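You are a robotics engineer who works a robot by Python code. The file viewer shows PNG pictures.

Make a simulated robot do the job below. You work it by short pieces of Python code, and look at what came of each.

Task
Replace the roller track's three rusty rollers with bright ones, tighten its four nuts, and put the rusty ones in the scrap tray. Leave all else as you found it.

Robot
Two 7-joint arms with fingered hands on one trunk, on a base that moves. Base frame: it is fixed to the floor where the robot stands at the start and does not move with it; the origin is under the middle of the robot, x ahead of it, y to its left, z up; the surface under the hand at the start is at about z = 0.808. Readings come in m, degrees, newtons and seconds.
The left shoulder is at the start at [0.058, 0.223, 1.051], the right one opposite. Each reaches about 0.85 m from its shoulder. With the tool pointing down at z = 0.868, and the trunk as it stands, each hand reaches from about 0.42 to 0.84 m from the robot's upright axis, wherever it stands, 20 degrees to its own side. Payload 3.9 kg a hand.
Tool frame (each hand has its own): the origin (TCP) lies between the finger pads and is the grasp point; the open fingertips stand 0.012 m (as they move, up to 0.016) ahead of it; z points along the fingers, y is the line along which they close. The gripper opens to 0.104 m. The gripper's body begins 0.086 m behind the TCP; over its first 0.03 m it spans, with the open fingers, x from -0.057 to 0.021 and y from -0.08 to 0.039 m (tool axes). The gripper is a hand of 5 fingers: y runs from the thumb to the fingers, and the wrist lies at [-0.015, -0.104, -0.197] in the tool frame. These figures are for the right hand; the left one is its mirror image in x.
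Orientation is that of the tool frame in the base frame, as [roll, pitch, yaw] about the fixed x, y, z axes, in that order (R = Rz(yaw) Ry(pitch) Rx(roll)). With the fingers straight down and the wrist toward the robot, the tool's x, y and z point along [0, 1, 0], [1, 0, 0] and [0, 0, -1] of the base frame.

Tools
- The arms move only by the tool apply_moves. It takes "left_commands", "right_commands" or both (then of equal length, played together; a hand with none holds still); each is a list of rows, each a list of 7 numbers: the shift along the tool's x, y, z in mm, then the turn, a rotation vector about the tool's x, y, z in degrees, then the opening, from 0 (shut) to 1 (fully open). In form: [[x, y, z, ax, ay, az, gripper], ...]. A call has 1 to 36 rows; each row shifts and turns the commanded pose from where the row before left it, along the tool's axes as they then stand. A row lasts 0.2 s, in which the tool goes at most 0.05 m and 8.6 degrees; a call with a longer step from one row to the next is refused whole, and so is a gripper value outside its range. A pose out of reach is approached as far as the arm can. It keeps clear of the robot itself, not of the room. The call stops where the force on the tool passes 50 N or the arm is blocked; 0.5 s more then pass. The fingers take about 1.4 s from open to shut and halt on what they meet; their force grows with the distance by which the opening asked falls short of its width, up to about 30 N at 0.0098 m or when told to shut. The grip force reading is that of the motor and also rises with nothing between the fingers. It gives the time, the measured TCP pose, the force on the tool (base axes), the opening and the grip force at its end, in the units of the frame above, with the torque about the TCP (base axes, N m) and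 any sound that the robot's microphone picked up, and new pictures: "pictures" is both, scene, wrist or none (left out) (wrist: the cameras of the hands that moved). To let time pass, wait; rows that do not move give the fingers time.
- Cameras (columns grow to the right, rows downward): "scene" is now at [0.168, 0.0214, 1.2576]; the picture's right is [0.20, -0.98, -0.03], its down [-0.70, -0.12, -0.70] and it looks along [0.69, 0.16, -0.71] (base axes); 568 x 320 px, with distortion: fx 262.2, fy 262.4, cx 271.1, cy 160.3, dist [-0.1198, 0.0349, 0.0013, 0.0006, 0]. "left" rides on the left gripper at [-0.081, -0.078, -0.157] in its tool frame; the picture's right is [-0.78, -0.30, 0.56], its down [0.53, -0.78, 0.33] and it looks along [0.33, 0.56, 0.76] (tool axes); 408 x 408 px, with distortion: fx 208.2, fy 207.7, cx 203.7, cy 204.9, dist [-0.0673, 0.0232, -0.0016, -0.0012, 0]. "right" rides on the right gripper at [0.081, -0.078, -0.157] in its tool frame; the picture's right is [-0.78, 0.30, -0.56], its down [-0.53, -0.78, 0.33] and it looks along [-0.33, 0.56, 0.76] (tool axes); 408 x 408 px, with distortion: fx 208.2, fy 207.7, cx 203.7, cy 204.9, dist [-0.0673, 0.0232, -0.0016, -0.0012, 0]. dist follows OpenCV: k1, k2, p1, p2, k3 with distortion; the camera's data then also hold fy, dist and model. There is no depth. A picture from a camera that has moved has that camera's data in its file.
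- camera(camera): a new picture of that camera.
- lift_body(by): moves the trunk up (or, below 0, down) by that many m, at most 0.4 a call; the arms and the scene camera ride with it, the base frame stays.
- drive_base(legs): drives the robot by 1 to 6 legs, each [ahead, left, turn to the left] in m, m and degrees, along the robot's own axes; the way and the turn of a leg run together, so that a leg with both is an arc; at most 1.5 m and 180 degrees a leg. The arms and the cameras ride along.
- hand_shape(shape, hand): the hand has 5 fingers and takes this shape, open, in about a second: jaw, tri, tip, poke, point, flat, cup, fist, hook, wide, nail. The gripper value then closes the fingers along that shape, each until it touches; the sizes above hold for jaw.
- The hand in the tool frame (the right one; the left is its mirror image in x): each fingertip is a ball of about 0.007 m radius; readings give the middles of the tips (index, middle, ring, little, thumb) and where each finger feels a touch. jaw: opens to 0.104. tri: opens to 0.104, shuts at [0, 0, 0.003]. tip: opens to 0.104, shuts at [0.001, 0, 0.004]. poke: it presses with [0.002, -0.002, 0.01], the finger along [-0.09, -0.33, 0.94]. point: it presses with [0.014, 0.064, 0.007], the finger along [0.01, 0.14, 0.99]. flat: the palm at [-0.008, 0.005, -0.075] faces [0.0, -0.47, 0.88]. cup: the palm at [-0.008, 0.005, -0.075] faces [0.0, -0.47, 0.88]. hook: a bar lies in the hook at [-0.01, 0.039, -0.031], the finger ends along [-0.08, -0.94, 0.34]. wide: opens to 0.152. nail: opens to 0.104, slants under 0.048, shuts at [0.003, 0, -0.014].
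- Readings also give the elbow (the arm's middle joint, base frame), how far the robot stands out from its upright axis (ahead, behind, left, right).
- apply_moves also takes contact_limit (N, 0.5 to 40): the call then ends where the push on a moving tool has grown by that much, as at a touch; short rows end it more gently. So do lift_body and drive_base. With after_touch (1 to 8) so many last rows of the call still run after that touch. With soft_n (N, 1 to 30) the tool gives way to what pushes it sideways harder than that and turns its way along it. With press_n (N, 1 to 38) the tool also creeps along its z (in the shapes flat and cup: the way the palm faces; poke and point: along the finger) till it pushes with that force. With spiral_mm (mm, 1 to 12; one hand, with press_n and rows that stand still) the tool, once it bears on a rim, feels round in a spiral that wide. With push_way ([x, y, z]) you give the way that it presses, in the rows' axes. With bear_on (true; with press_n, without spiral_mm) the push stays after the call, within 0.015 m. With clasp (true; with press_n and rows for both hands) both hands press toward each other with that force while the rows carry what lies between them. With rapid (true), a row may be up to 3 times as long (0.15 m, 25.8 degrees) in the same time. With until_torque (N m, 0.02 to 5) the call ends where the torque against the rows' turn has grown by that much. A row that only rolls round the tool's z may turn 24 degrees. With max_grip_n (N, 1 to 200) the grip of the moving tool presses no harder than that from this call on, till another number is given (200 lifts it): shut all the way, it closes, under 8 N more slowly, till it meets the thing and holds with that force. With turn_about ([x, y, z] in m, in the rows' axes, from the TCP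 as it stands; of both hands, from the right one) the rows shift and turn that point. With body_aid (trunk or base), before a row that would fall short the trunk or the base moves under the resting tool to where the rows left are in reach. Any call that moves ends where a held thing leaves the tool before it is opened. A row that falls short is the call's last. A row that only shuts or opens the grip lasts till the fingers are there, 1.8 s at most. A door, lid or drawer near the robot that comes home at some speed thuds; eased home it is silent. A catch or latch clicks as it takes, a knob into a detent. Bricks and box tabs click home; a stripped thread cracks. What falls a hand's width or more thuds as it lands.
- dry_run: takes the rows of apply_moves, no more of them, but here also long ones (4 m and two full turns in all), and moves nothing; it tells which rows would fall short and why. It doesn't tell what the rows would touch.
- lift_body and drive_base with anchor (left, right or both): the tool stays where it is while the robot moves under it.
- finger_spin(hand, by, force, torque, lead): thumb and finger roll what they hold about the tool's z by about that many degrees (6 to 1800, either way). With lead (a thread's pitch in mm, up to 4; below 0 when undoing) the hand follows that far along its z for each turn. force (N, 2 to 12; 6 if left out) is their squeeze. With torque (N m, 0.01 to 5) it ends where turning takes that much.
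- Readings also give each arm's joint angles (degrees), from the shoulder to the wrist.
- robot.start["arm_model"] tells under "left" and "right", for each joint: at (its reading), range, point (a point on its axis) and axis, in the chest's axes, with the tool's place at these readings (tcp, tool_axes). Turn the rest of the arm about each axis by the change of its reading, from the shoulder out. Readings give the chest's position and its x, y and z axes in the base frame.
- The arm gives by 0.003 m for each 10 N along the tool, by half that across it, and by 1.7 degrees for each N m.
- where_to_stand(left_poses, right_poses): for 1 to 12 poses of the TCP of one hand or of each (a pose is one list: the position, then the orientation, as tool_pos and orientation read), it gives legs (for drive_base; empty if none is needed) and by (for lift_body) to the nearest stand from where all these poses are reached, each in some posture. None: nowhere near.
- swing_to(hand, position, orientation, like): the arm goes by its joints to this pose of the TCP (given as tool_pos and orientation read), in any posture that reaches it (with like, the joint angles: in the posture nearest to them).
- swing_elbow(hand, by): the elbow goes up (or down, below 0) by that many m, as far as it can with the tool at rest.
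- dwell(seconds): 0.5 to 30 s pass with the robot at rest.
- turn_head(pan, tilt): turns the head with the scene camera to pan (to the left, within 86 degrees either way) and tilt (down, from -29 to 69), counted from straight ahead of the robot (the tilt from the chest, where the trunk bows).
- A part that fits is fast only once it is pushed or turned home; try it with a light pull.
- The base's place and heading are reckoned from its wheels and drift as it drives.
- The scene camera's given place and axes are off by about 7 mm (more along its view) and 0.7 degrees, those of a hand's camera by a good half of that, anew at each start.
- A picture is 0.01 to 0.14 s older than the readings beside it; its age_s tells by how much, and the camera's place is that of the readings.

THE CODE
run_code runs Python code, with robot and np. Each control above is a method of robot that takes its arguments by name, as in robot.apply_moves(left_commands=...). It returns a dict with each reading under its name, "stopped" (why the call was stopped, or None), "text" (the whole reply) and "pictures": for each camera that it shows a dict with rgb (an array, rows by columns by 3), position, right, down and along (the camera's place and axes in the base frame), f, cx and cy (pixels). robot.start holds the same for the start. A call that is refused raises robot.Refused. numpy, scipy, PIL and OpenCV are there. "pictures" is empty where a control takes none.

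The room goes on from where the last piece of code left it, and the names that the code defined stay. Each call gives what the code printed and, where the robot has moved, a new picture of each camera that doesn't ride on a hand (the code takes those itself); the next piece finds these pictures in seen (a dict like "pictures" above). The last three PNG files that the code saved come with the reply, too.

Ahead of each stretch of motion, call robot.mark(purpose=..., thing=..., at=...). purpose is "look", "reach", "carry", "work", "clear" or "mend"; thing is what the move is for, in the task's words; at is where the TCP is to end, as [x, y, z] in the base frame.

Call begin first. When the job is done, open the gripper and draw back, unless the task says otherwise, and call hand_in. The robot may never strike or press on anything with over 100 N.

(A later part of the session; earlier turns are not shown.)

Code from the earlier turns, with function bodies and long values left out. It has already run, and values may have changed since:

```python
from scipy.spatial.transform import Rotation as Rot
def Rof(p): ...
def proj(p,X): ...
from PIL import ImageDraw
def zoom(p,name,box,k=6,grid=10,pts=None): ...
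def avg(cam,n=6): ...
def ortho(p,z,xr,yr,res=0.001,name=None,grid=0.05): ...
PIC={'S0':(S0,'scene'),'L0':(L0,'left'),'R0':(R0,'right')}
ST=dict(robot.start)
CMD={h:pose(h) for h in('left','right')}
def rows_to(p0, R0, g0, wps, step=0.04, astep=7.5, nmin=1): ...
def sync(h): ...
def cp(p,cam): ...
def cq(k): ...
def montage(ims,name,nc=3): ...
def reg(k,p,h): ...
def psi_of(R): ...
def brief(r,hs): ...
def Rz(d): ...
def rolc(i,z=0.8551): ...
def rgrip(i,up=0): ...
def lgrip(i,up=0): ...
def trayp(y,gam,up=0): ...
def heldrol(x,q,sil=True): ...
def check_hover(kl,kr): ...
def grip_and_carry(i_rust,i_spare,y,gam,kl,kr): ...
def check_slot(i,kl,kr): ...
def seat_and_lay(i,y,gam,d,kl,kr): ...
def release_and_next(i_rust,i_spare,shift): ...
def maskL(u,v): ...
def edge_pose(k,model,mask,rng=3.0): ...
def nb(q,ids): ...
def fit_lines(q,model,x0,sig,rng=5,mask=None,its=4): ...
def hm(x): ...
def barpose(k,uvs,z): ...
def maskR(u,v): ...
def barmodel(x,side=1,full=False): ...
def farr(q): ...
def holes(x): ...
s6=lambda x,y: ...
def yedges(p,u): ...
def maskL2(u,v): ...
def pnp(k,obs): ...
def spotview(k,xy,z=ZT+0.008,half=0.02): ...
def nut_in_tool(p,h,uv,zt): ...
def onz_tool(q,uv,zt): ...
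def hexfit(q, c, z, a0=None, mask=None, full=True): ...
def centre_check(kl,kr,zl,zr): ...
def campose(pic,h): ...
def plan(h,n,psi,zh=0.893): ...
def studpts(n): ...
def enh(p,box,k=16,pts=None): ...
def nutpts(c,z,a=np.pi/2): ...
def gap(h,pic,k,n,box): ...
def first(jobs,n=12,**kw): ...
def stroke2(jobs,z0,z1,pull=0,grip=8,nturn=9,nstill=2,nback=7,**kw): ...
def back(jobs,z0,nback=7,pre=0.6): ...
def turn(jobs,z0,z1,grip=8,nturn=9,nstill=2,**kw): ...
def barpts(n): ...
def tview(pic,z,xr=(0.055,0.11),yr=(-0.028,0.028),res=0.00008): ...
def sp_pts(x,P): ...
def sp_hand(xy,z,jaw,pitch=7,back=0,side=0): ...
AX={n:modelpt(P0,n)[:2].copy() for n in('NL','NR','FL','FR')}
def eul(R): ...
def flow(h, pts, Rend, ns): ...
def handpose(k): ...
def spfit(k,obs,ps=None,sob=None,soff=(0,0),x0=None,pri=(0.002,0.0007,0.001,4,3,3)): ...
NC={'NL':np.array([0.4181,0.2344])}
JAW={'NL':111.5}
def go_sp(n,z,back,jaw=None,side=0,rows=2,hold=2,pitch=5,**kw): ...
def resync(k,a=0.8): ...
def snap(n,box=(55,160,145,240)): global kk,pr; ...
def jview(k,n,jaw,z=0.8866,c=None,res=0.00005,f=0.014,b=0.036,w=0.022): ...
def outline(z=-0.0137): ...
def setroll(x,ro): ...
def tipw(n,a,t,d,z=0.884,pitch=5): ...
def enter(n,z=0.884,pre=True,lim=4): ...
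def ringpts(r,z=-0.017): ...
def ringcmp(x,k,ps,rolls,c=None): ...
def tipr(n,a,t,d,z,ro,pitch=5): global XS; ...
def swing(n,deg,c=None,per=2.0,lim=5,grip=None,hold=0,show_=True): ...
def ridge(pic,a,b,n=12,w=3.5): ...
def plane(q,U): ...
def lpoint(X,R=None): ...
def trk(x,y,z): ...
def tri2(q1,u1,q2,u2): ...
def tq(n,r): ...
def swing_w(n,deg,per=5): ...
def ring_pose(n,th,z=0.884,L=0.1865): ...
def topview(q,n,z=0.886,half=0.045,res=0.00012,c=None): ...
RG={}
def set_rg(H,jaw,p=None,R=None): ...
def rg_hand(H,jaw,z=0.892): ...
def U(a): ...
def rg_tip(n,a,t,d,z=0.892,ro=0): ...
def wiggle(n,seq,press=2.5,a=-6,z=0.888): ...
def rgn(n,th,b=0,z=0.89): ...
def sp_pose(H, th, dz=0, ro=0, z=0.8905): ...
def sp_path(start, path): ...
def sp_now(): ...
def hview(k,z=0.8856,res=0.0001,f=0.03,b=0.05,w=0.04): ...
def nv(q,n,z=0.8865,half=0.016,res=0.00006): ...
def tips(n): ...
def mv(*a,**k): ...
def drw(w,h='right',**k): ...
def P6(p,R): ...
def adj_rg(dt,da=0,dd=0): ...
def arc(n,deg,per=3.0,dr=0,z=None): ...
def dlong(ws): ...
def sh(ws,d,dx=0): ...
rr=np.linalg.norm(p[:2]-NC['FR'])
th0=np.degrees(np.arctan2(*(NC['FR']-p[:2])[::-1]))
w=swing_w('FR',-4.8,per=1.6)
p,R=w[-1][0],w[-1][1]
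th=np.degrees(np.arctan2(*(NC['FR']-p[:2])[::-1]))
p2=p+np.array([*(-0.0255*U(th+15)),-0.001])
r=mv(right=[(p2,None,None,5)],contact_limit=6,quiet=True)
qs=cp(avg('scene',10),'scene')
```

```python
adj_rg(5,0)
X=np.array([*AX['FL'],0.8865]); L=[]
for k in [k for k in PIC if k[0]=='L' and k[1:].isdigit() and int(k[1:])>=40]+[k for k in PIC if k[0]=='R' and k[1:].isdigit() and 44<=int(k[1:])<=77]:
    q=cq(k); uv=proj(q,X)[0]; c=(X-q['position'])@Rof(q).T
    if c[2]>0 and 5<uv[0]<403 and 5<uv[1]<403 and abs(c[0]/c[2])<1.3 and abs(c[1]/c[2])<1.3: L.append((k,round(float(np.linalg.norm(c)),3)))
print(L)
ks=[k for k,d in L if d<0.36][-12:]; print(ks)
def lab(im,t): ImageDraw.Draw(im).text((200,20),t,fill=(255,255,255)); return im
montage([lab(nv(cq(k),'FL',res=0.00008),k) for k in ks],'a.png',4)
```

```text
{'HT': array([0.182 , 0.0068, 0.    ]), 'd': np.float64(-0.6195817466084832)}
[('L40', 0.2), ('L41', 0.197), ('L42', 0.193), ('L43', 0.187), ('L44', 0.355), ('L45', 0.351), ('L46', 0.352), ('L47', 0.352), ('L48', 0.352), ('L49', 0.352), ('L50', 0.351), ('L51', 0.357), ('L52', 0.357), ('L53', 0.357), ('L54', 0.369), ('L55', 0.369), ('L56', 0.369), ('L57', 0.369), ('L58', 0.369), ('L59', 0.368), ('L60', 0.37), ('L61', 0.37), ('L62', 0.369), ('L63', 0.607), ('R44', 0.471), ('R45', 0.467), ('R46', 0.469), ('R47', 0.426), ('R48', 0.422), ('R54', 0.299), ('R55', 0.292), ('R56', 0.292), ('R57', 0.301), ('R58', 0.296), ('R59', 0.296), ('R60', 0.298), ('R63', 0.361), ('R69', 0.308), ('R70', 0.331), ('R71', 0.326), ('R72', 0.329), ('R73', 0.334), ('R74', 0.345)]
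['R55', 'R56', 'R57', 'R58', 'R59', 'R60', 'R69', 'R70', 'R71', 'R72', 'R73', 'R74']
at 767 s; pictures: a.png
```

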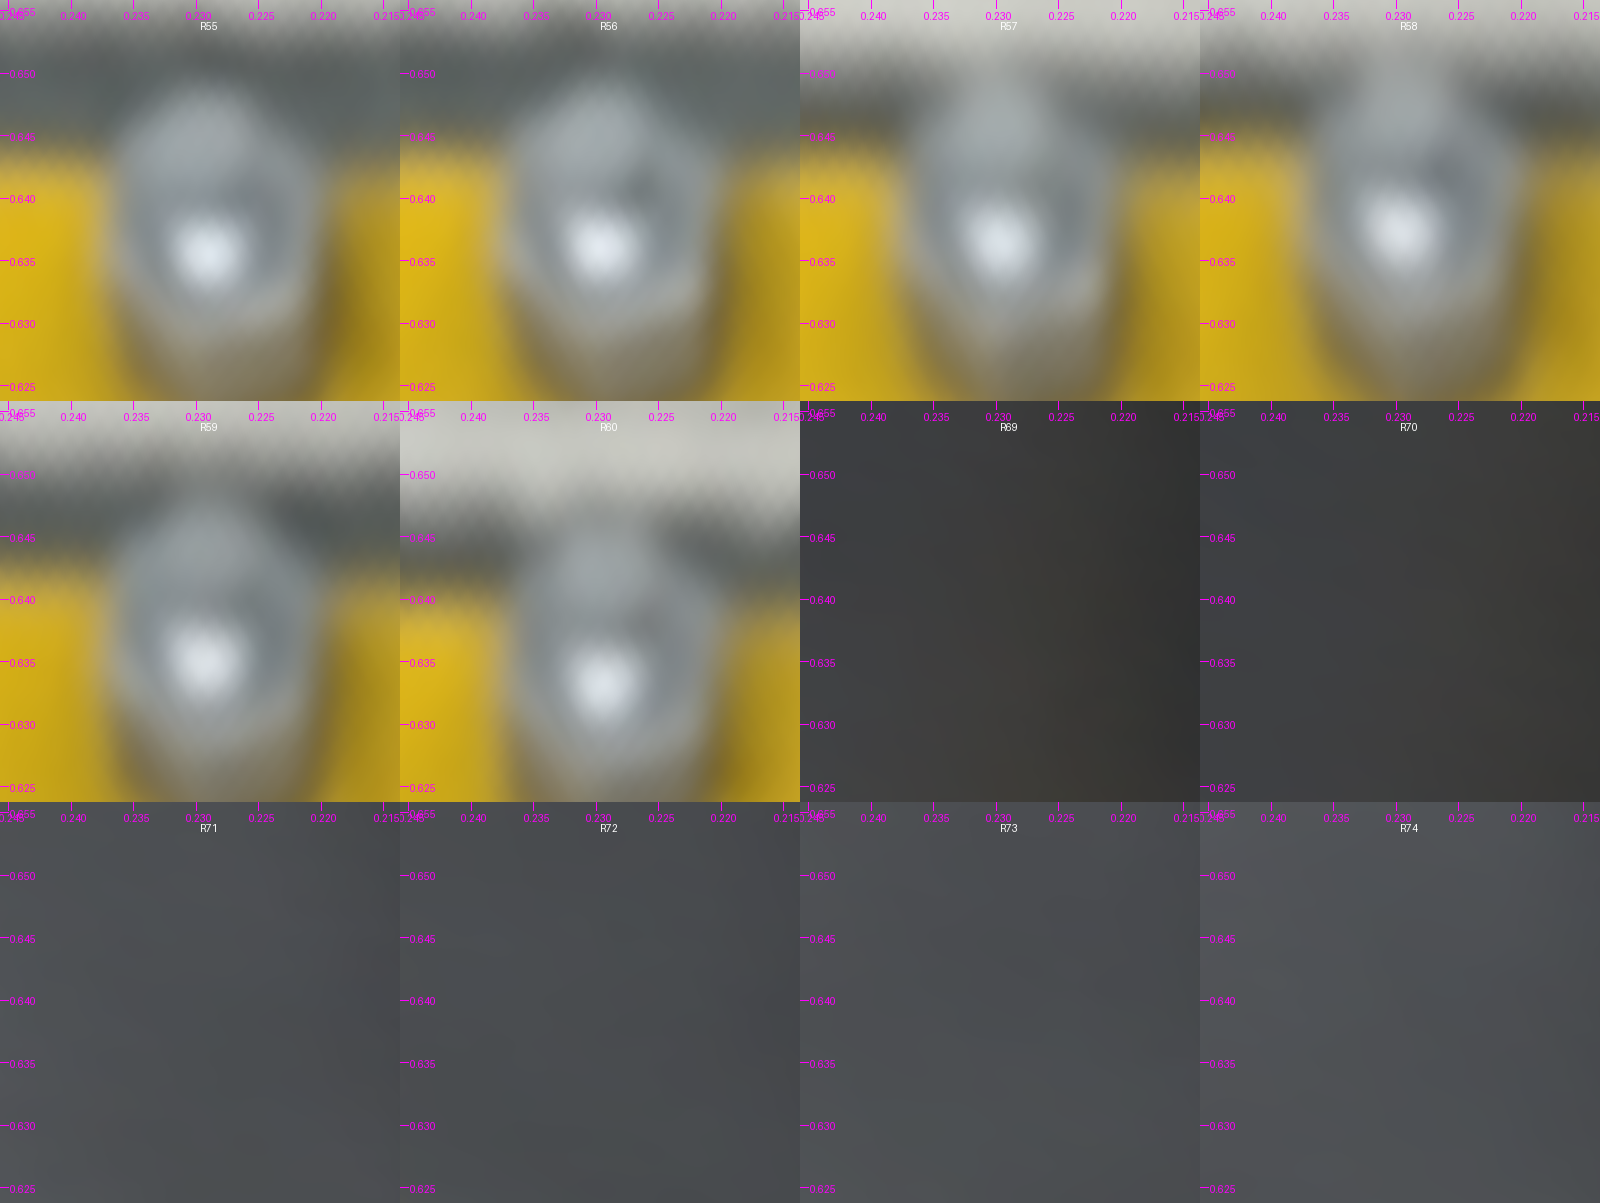

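```python
ks=['L41','L42','L43','L44','L47','L50','L52','L55','L57','L59','L61','L62']
montage([lab(nv(cq(k),'FL',res=0.00008),k) for k in ks],'a.png',4)
```

```text
at 767 s; pictures: a.png
```

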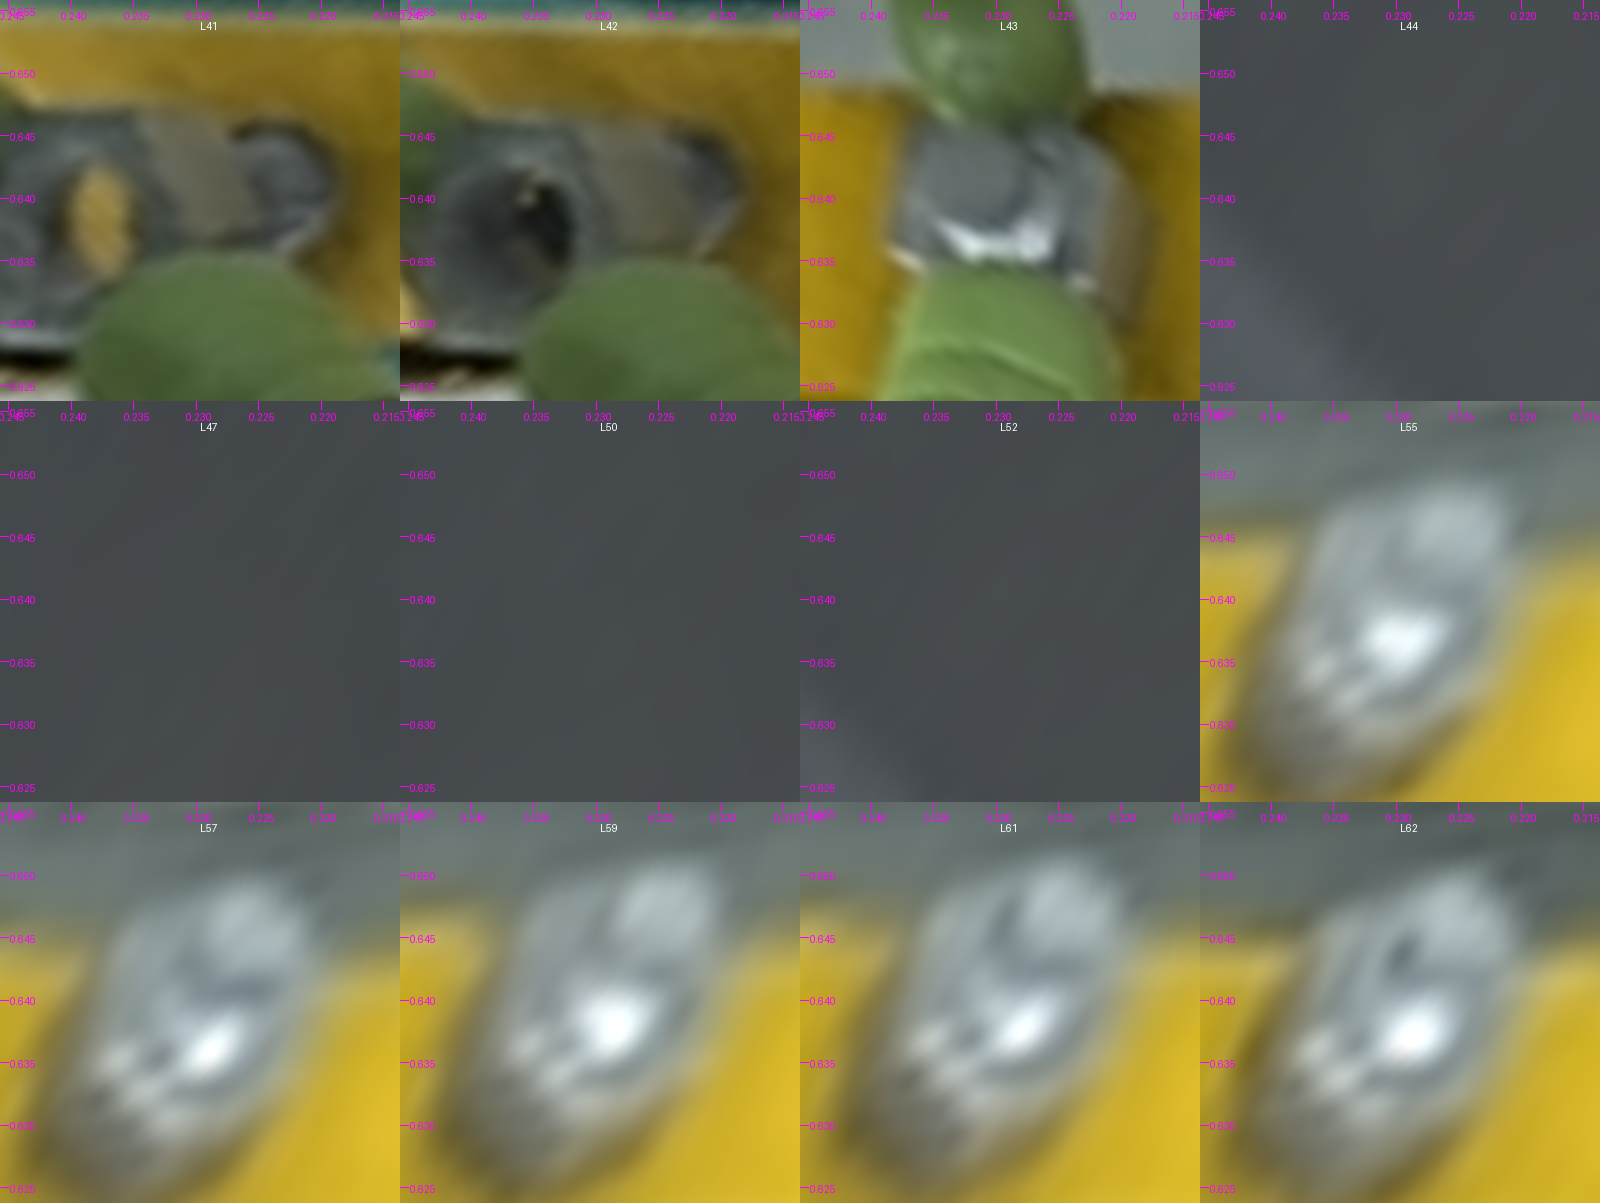

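```python
NC['FL']=np.array([0.6385,0.2277]); JAW['FL']=111
sync('right'); st=sp_now(); st[2]-=360; print(st)
Hn=NC['FL']-0.0283*U(111)
path=[((0.616,0.025),-26,0.0005,3,3),((0.629,0.07),0,0.002,2,5),((0.635,0.12),35,0.003,0,6),((0.636,0.163),65,0.011,0,5),((0.638,0.183),84,0.017,0,4),((0.642,0.193),94,0.008,1,3),((Hn[0]-0.002,Hn[1]),96,-0.0005,2,3)]
w=sp_path(st,path); drw(w)
rows=rows_to(*CMD['right'],0,w,0.048,8.5); t=robot.dry_run(right_commands=rows)['text']
if t.startswith('every row'):
    robot.mark(purpose='carry',thing='spanner to the far-left nut',at=[float(v) for v in w[-1][0]])
    r=mv(right=w+[(w[-1][0],None,None,2)],step=0.048,astep=8.5,quiet=True); brief(r,('right',)); print(tips('FL'))
    reg('R88',avg('right'),'right'); qs=cp(avg('scene',10),'scene')
    montage([hview('R88'),ortho(qs,0.8856,(0.60,0.68),(0.17,0.25),0.0001,None,0.01)],'a.png',2)
```

```text
[np.float64(0.6111112878500645), np.float64(-0.0032191169725558633), np.float64(-34.91958174660846), 0, 0]
29 rows: every row is in reach
t 774 
  r pos [0.6606, 0.0189, 0.8914] F [-0.02, -0.24, 0.37] T [0.06, 0.03, 0.03] w 0.0163 gf 19.8 touch [[0.0079, 0.011, 0.0058], [-0.0103, 0.0119, 0.0035], [-0.0008, -0.0126, 0.0033]]
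(np.float64(-15.0), np.float64(2.0), np.float64(-0.1))
R88 H [0.6468 0.2005] jaw 110.9
at 774 s; pictures: scene, a.png
```

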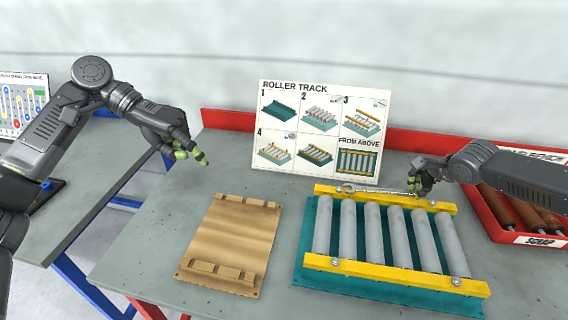

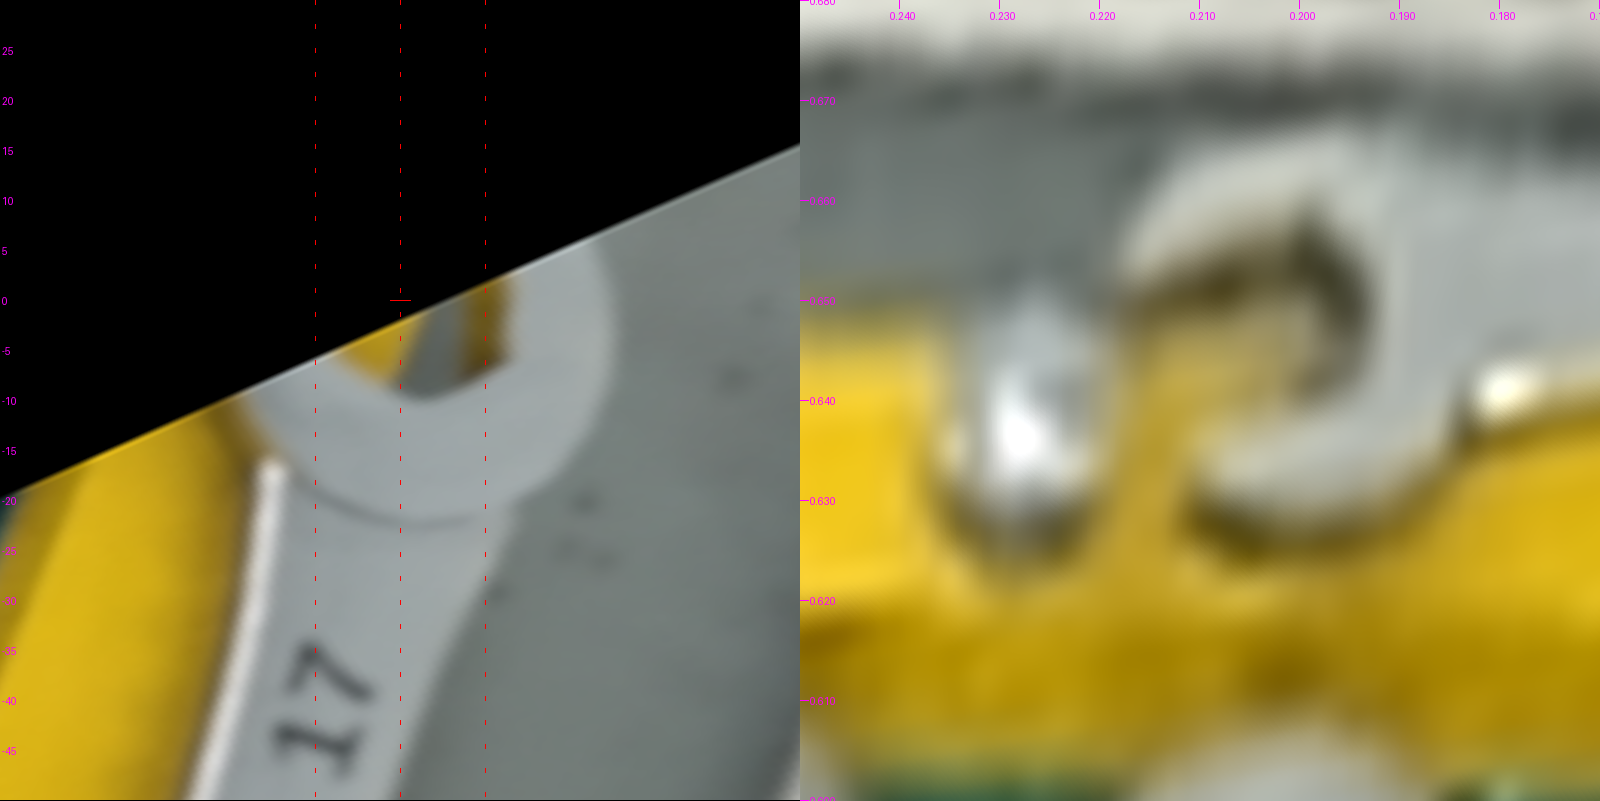

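```python
adj_rg(-2.3,-0.5)
robot.mark(purpose='work',thing='spanner onto the far-left nut',at=[float(v) for v in rg_tip('FL',13,0,0,0.8905,0)[0]])
w=[(*rg_tip('FL',-9,0.3,0,0.8905,2),None,2),(*rg_tip('FL',0,0.3,0,0.8905,2),None,3),(*rg_tip('FL',14,0,0,0.8905,0),None,4)]
r=mv(right=w,contact_limit=3.5,quiet=True); brief(r,('right',)); print(tips('FL'),r['right_contact_force'])
reg('R89',avg('right'),'right'); qs=cp(avg('scene',10),'scene')
montage([hview('R89'),ortho(qs,0.8856,(0.60,0.68),(0.18,0.26),0.0001,None,0.01)],'a.png',2)
```

```text
{'HT': array([0.1821, 0.0092, 0.    ]), 'd': np.float64(-1.3280779448885334)}
t 776 stopped in row 6 (right hand): the force on the tool changed by as much as was asked; the commanded pose now lies on the row's line, as far along as the tool got
  r pos [0.6583, 0.0277, 0.8913] F None T [0.04, 0.0, -0.04] w 0.0159 gf 20.4 touch [[0.0106, 0.0108, 0.0061], [-0.0093, 0.0112, 0.0046], [-0.0006, -0.0121, 0.0038]]
(np.float64(-6.0), np.float64(0.1), np.float64(-0.3)) [1.0, -2.8, 0.9]
R89 H [0.6452 0.2096] jaw 110.7
at 776 s; pictures: scene, a.png
```

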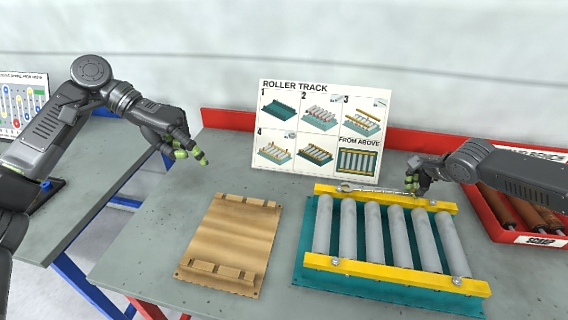

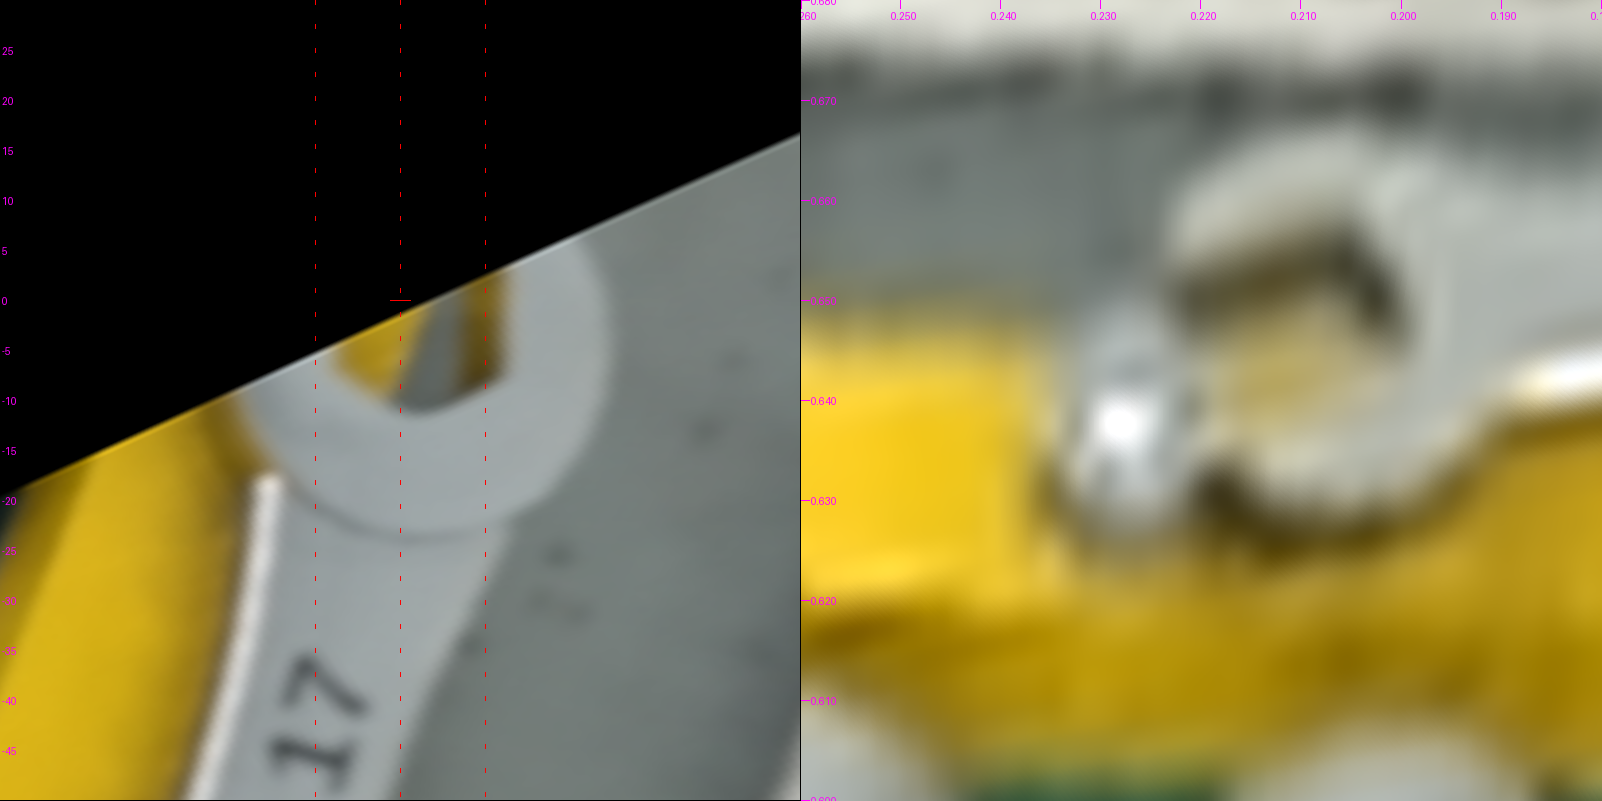

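```python
r=wiggle('FL',((4,0,2,2),(6,1.5,2,2),(5,-1.5,1,2),(4,0,1,2)),press=2.5,a=-6,z=0.890); print(tips('FL'))
reg('R90',avg('right'),'right'); qs=cp(avg('scene',10),'scene')
montage([hview('R90'),ortho(qs,0.8856,(0.60,0.68),(0.18,0.26),0.0001,None,0.01)],'a.png',2)
```

```text
t 778 
  r pos [0.6549, 0.0262, 0.8901] F [-0.42, -2.4, 2.83] T [0.11, 0.04, -0.01] w 0.0159 gf 19.7 touch [[0.0082, 0.0116, 0.0067], [-0.0097, 0.0123, 0.0038], [-0.0002, -0.0126, 0.004]]
tips a,t -5.7 5.8
(np.float64(-5.7), np.float64(5.8), np.float64(0.3))
R90 H [0.6399 0.2079] jaw 111.3
at 778 s; pictures: scene, a.png
```

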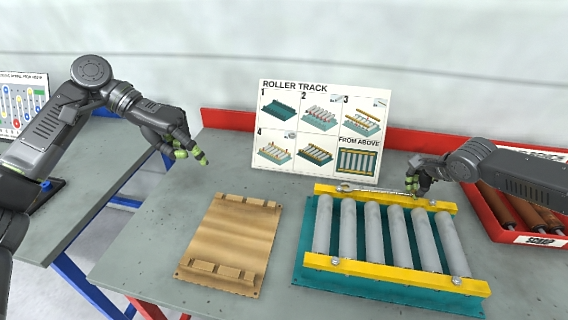

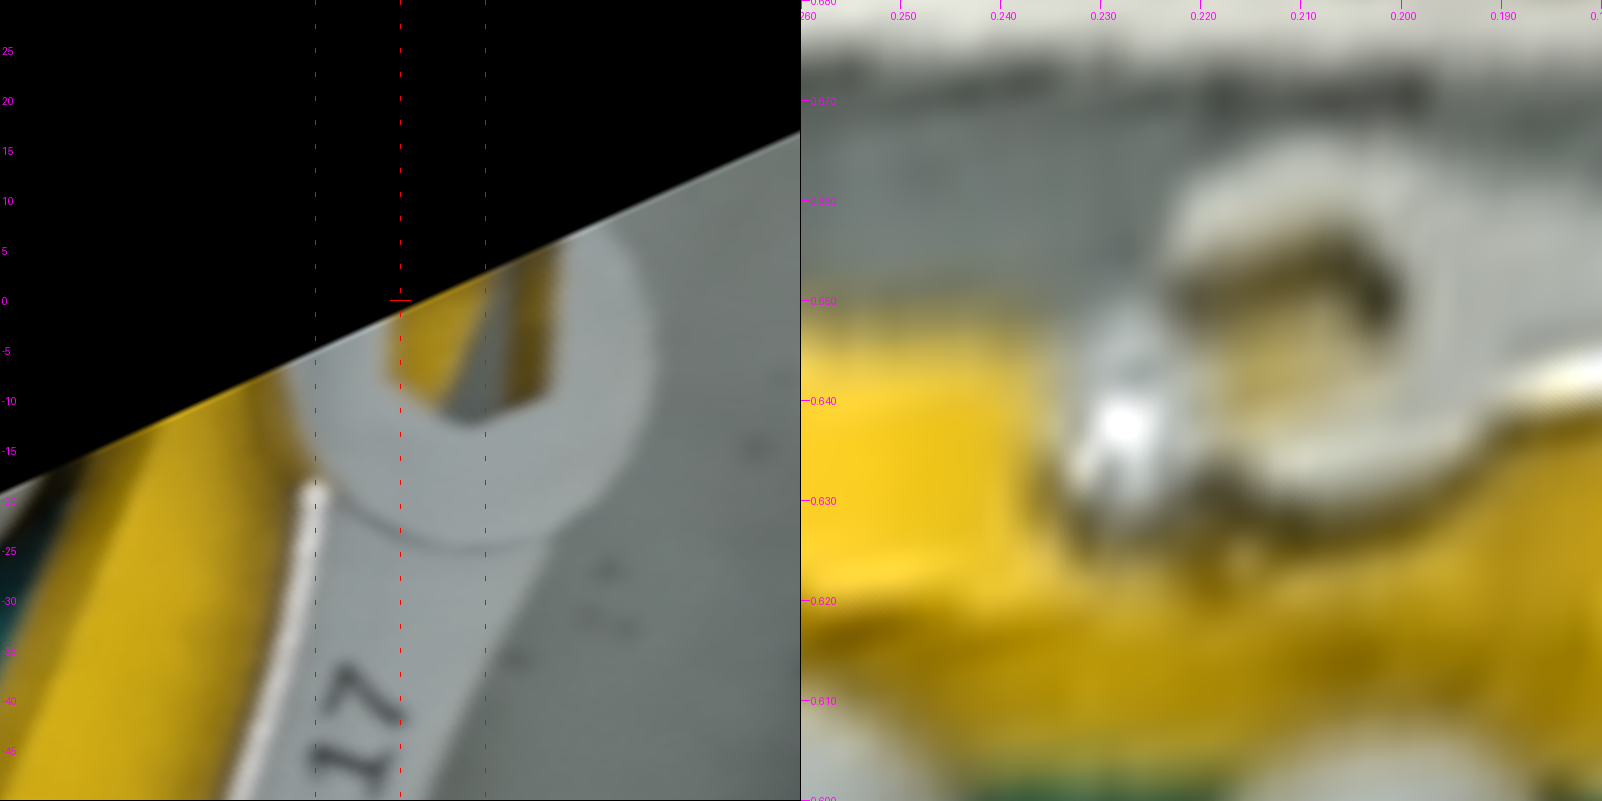

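```python
montage([ortho(cq('R90'),0.8785,(0.61,0.675),(0.135,0.225),0.0001,None,0.005),ortho(cq('R90'),0.8856,(0.61,0.675),(0.135,0.225),0.0001,None,0.005),
 ortho(cq('R84'),0.8785,(0.60,0.665),(-0.095,-0.005),0.0001,None,0.005),ortho(cq('R84'),0.8856,(0.60,0.665),(-0.095,-0.005),0.0001,None,0.005)],'a.png',2)
```

```text
at 778 s; pictures: a.png
```

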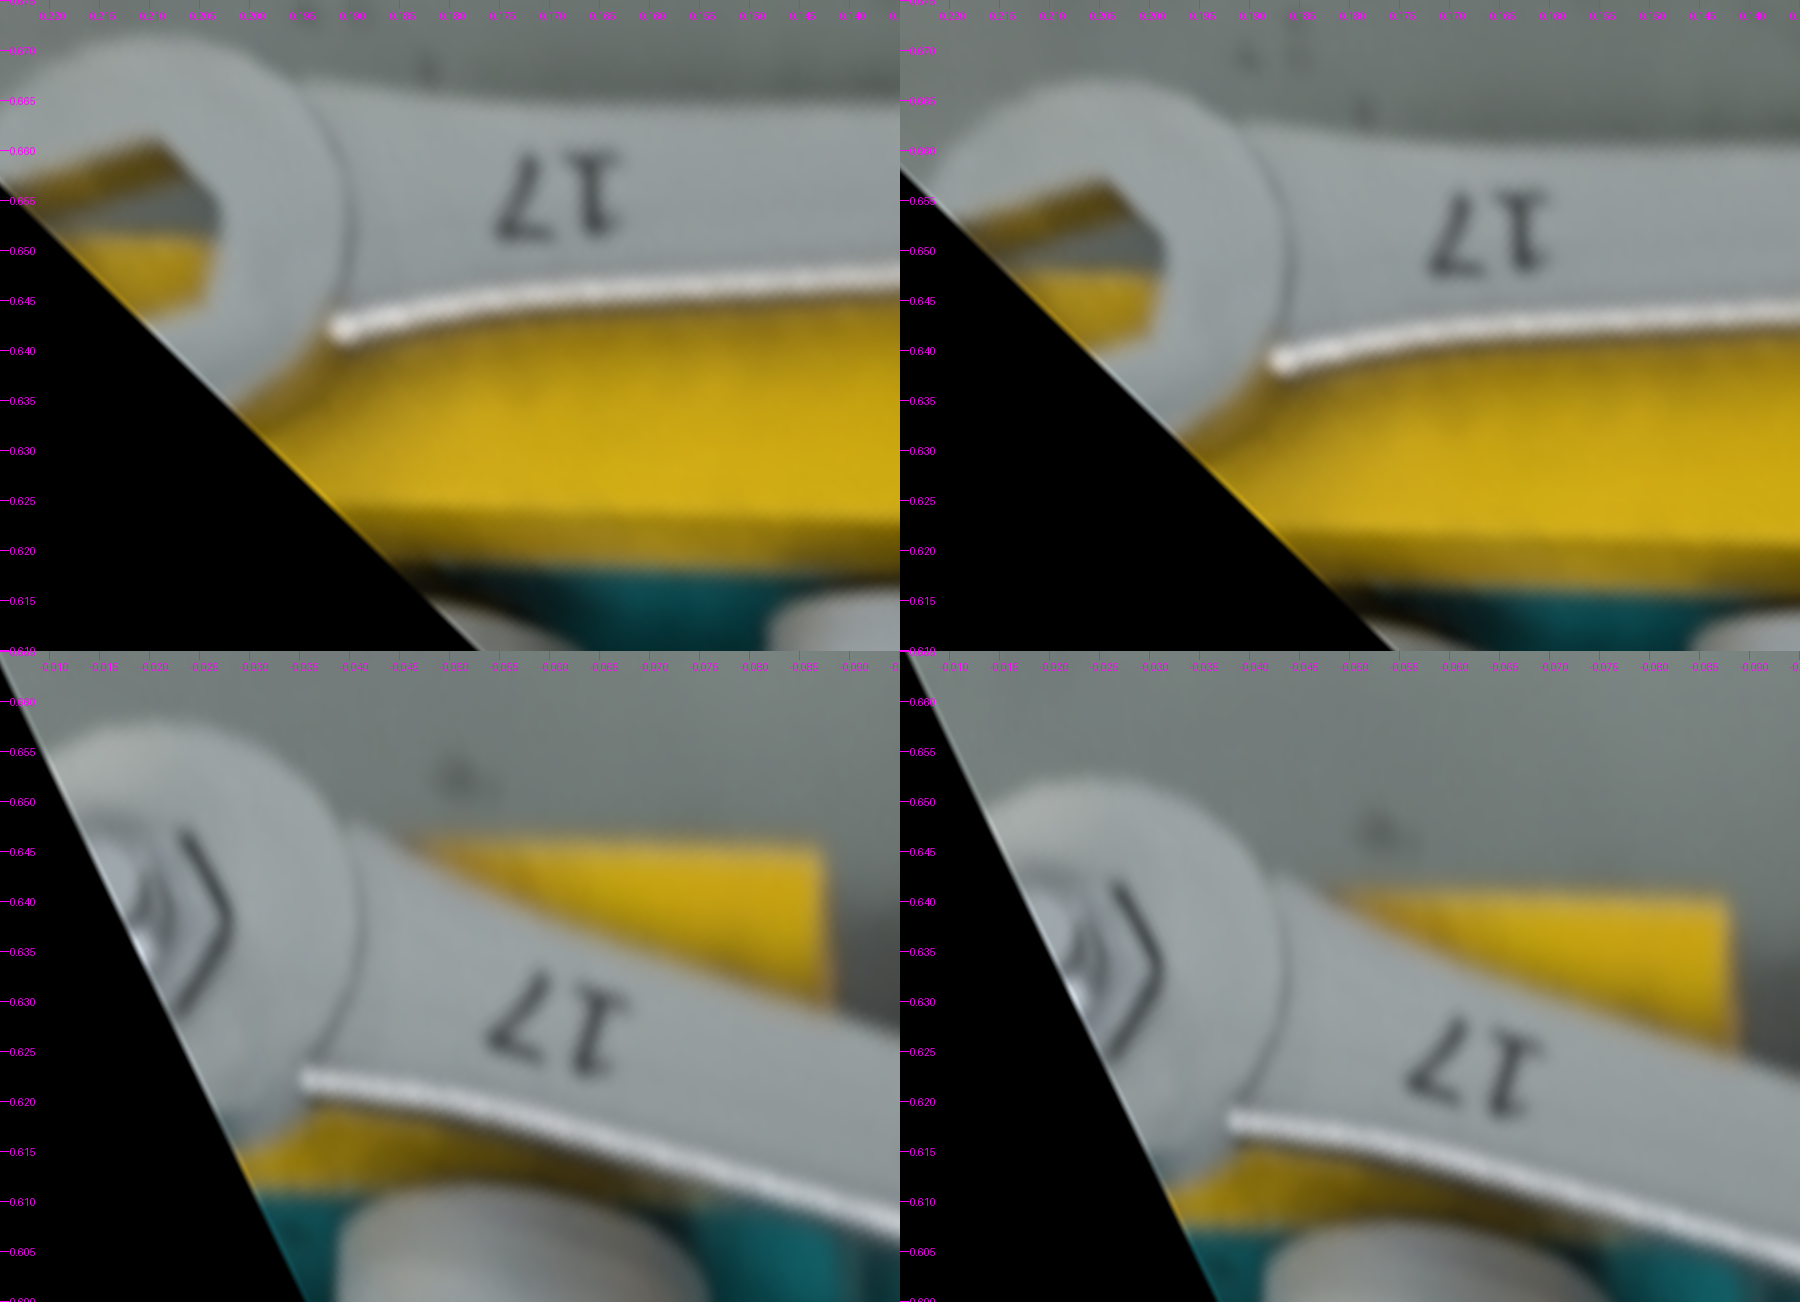

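```python
NC['FL']=np.array([0.638,0.2277]); print(tips('FL'))
robot.mark(purpose='mend',thing='spanner onto the far-left nut',at=[float(v) for v in rg_tip('FL',-9.5,5.5,1,0.8925,0)[0]])
r=mv(right=[(*rg_tip('FL',-9.5,5.5,1,0.8925,1),None,3)],quiet=True); brief(r,('right',)); print(tips('FL'),r['right_contact_force'])
reg('R91',avg('right'),'right'); qs=cp(avg('scene',10),'scene')
montage([hview('R91'),ortho(qs,0.8856,(0.60,0.68),(0.18,0.26),0.0001,None,0.01)],'a.png',2)
```

```text
(np.float64(-5.9), np.float64(5.4), np.float64(0.3))
t 779 
  r pos [0.6588, 0.0237, 0.8917] F None T [0.1, 0.01, -0.02] w 0.0152 gf 20.3 touch [[0.0087, 0.0106, 0.0072], [-0.0087, 0.0115, 0.0037], [0.0, -0.0118, 0.0023]]
(np.float64(-9.1), np.float64(4.6), np.float64(0.9)) [0.8, -0.5, -0.6]
R91 H [0.6419 0.2053] jaw 111.9
at 779 s; pictures: scene, a.png
```

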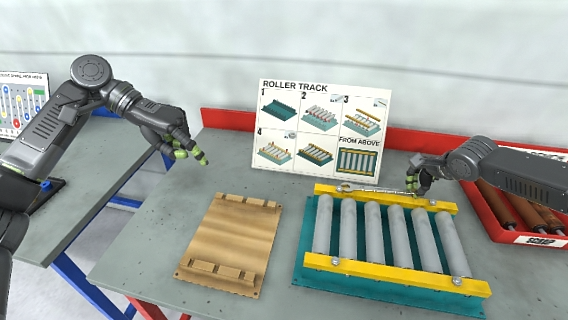

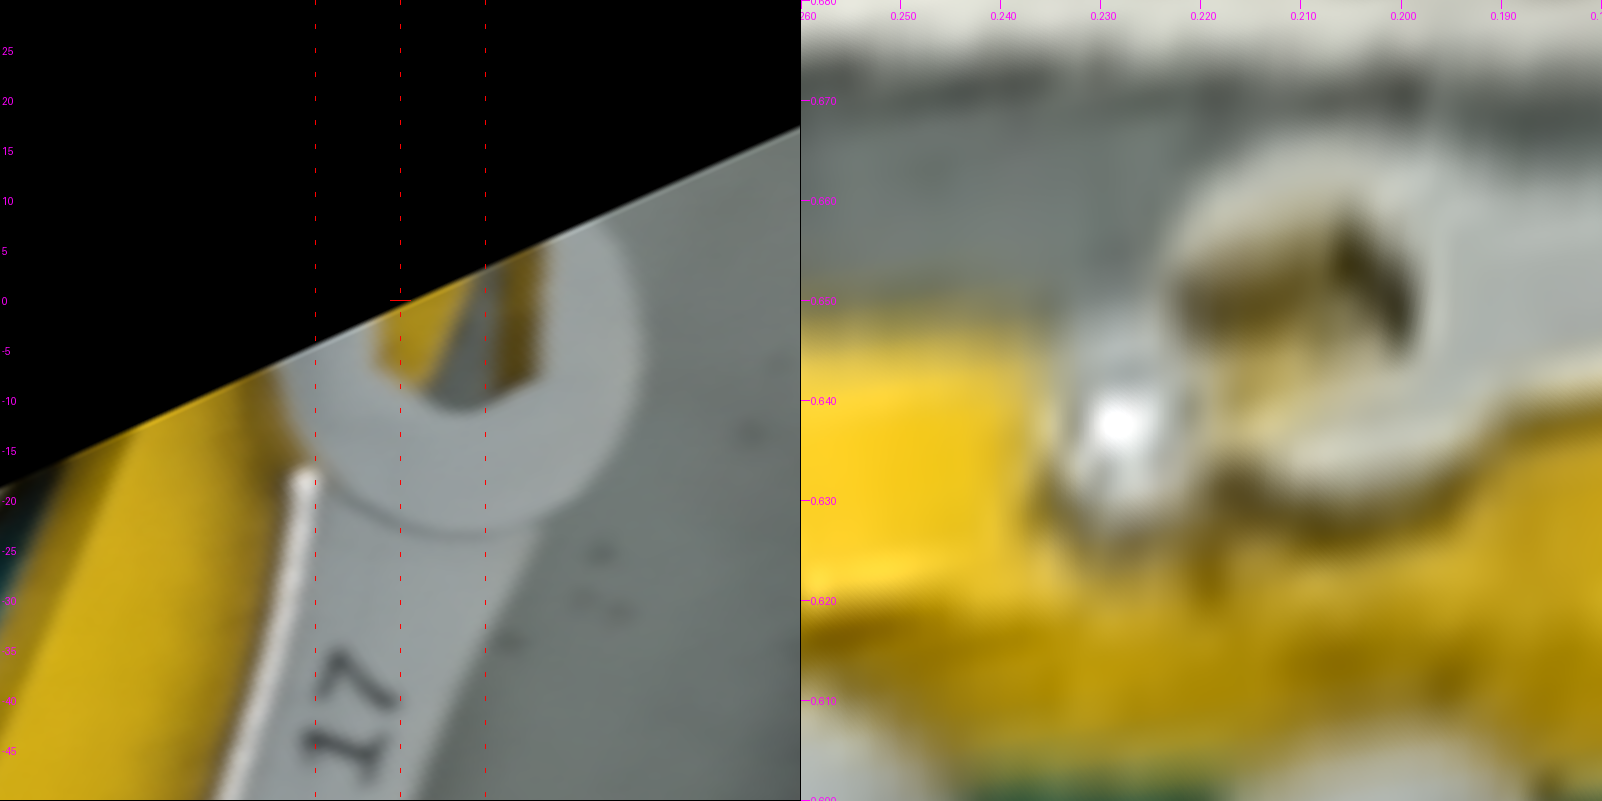

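```python
montage([zoom(PIC[k][0],None,(165,195,245,295),k=7,grid=0) for k in ('R68','R84','R91')],'a.png',3)
print(ST['right_fingertips'],ST['right_touch'])
```

```text
[[0.0083, 0.0137, 0.004], [-0.0081, 0.0168, 0.0039], [-0.0246, -0.0044, -0.0657], [-0.0367, -0.0059, -0.0704], [0.0007, -0.0167, 0.0033]] [[0.0087, 0.0106, 0.0072], [-0.0087, 0.0115, 0.0037], None, None, [0.0, -0.0118, 0.0023]]
at 779 s; pictures: a.png
```

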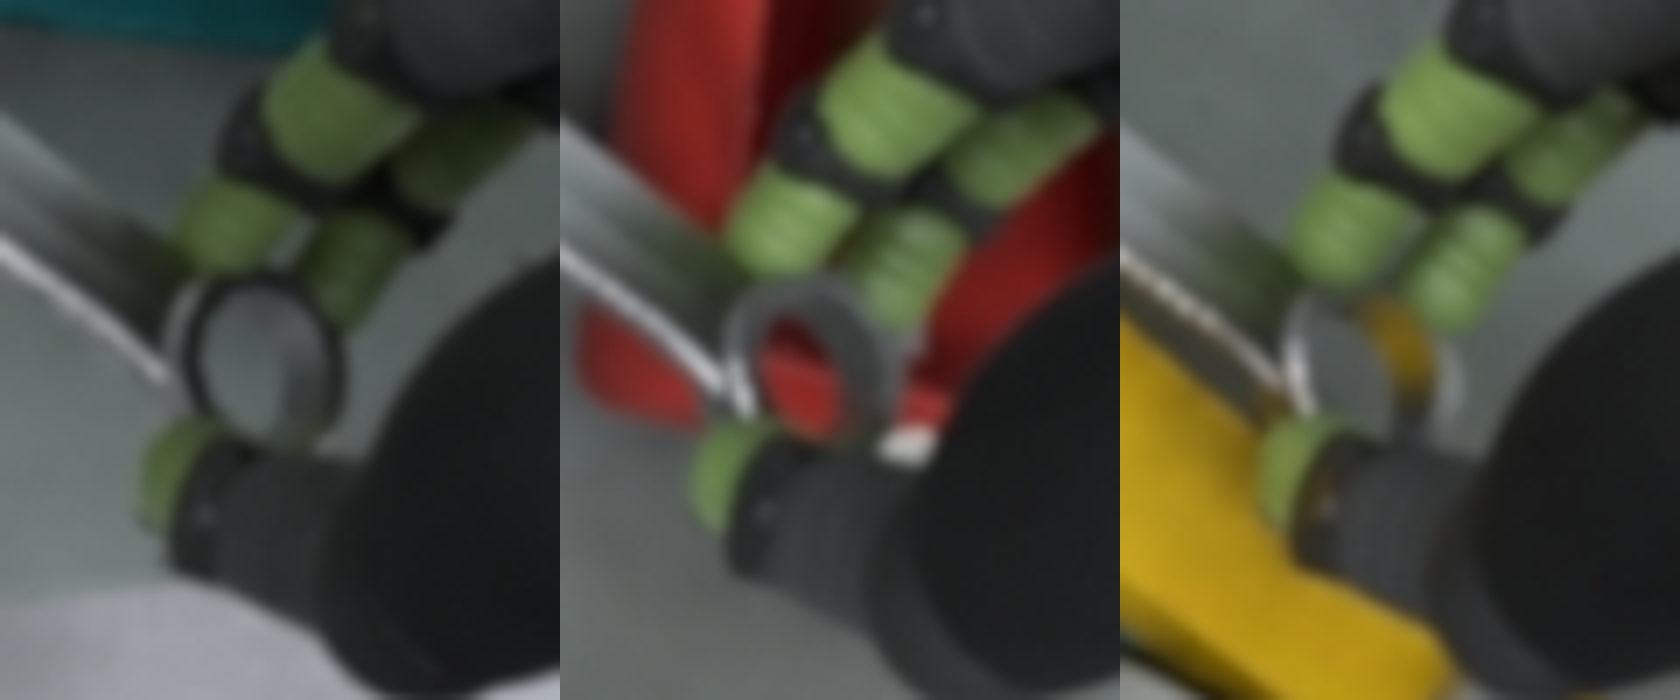

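```python
adj_rg(-6.2,-1.3,-1.0); print(tips('FL'))
def rg_tip2(n,a,t,d,z=0.892,ro=0,pi=0):
    p,R=rg_tip(n,a,t,d,z,ro); th=JAW[n]+d-15
    Q=Rot.from_rotvec(np.radians(pi)*np.array([*U(th+90),0])).as_matrix(); c=p+R@[0,0,0.005]
    return c+Q@(p-c),Q@R
w=[(*rg_tip2('FL',-11,1.0,0,0.8935,7,4),None,4)]
r=mv(right=w+[(w[-1][0],None,None,2)],quiet=True); brief(r,('right',)); print(tips('FL'),r['right_contact_force'])
reg('R92',avg('right'),'right'); qs=cp(avg('scene',10),'scene')
montage([hview('R92'),ortho(qs,0.8856,(0.60,0.68),(0.18,0.26),0.0001,None,0.01)],'a.png',2)
ortho(cq('R92'),0.8856,(0.61,0.675),(0.135,0.235),0.0001,'b.png',0.005)
```

```text
{'HT': array([0.1823, 0.0155, 0.    ]), 'd': np.float64(-4.237937261991277)}
(np.float64(-10.3), np.float64(-2.3), np.float64(-2.0))
t 780 stopped in row 5 (right hand): the held thing left the tool; the commanded pose is now the measured one
  r pos [0.6634, 0.0247, 0.8926] F None T [0.02, -0.01, 0.01] w 0.0001 gf 0.4 touch []
(np.float64(-9.9), np.float64(-1.8), np.float64(-0.1)) [0.1, 0.7, 0.9]
R92 H [0.648  0.2067] jaw 110.9
at 780 s; pictures: scene, a.png, b.png
```

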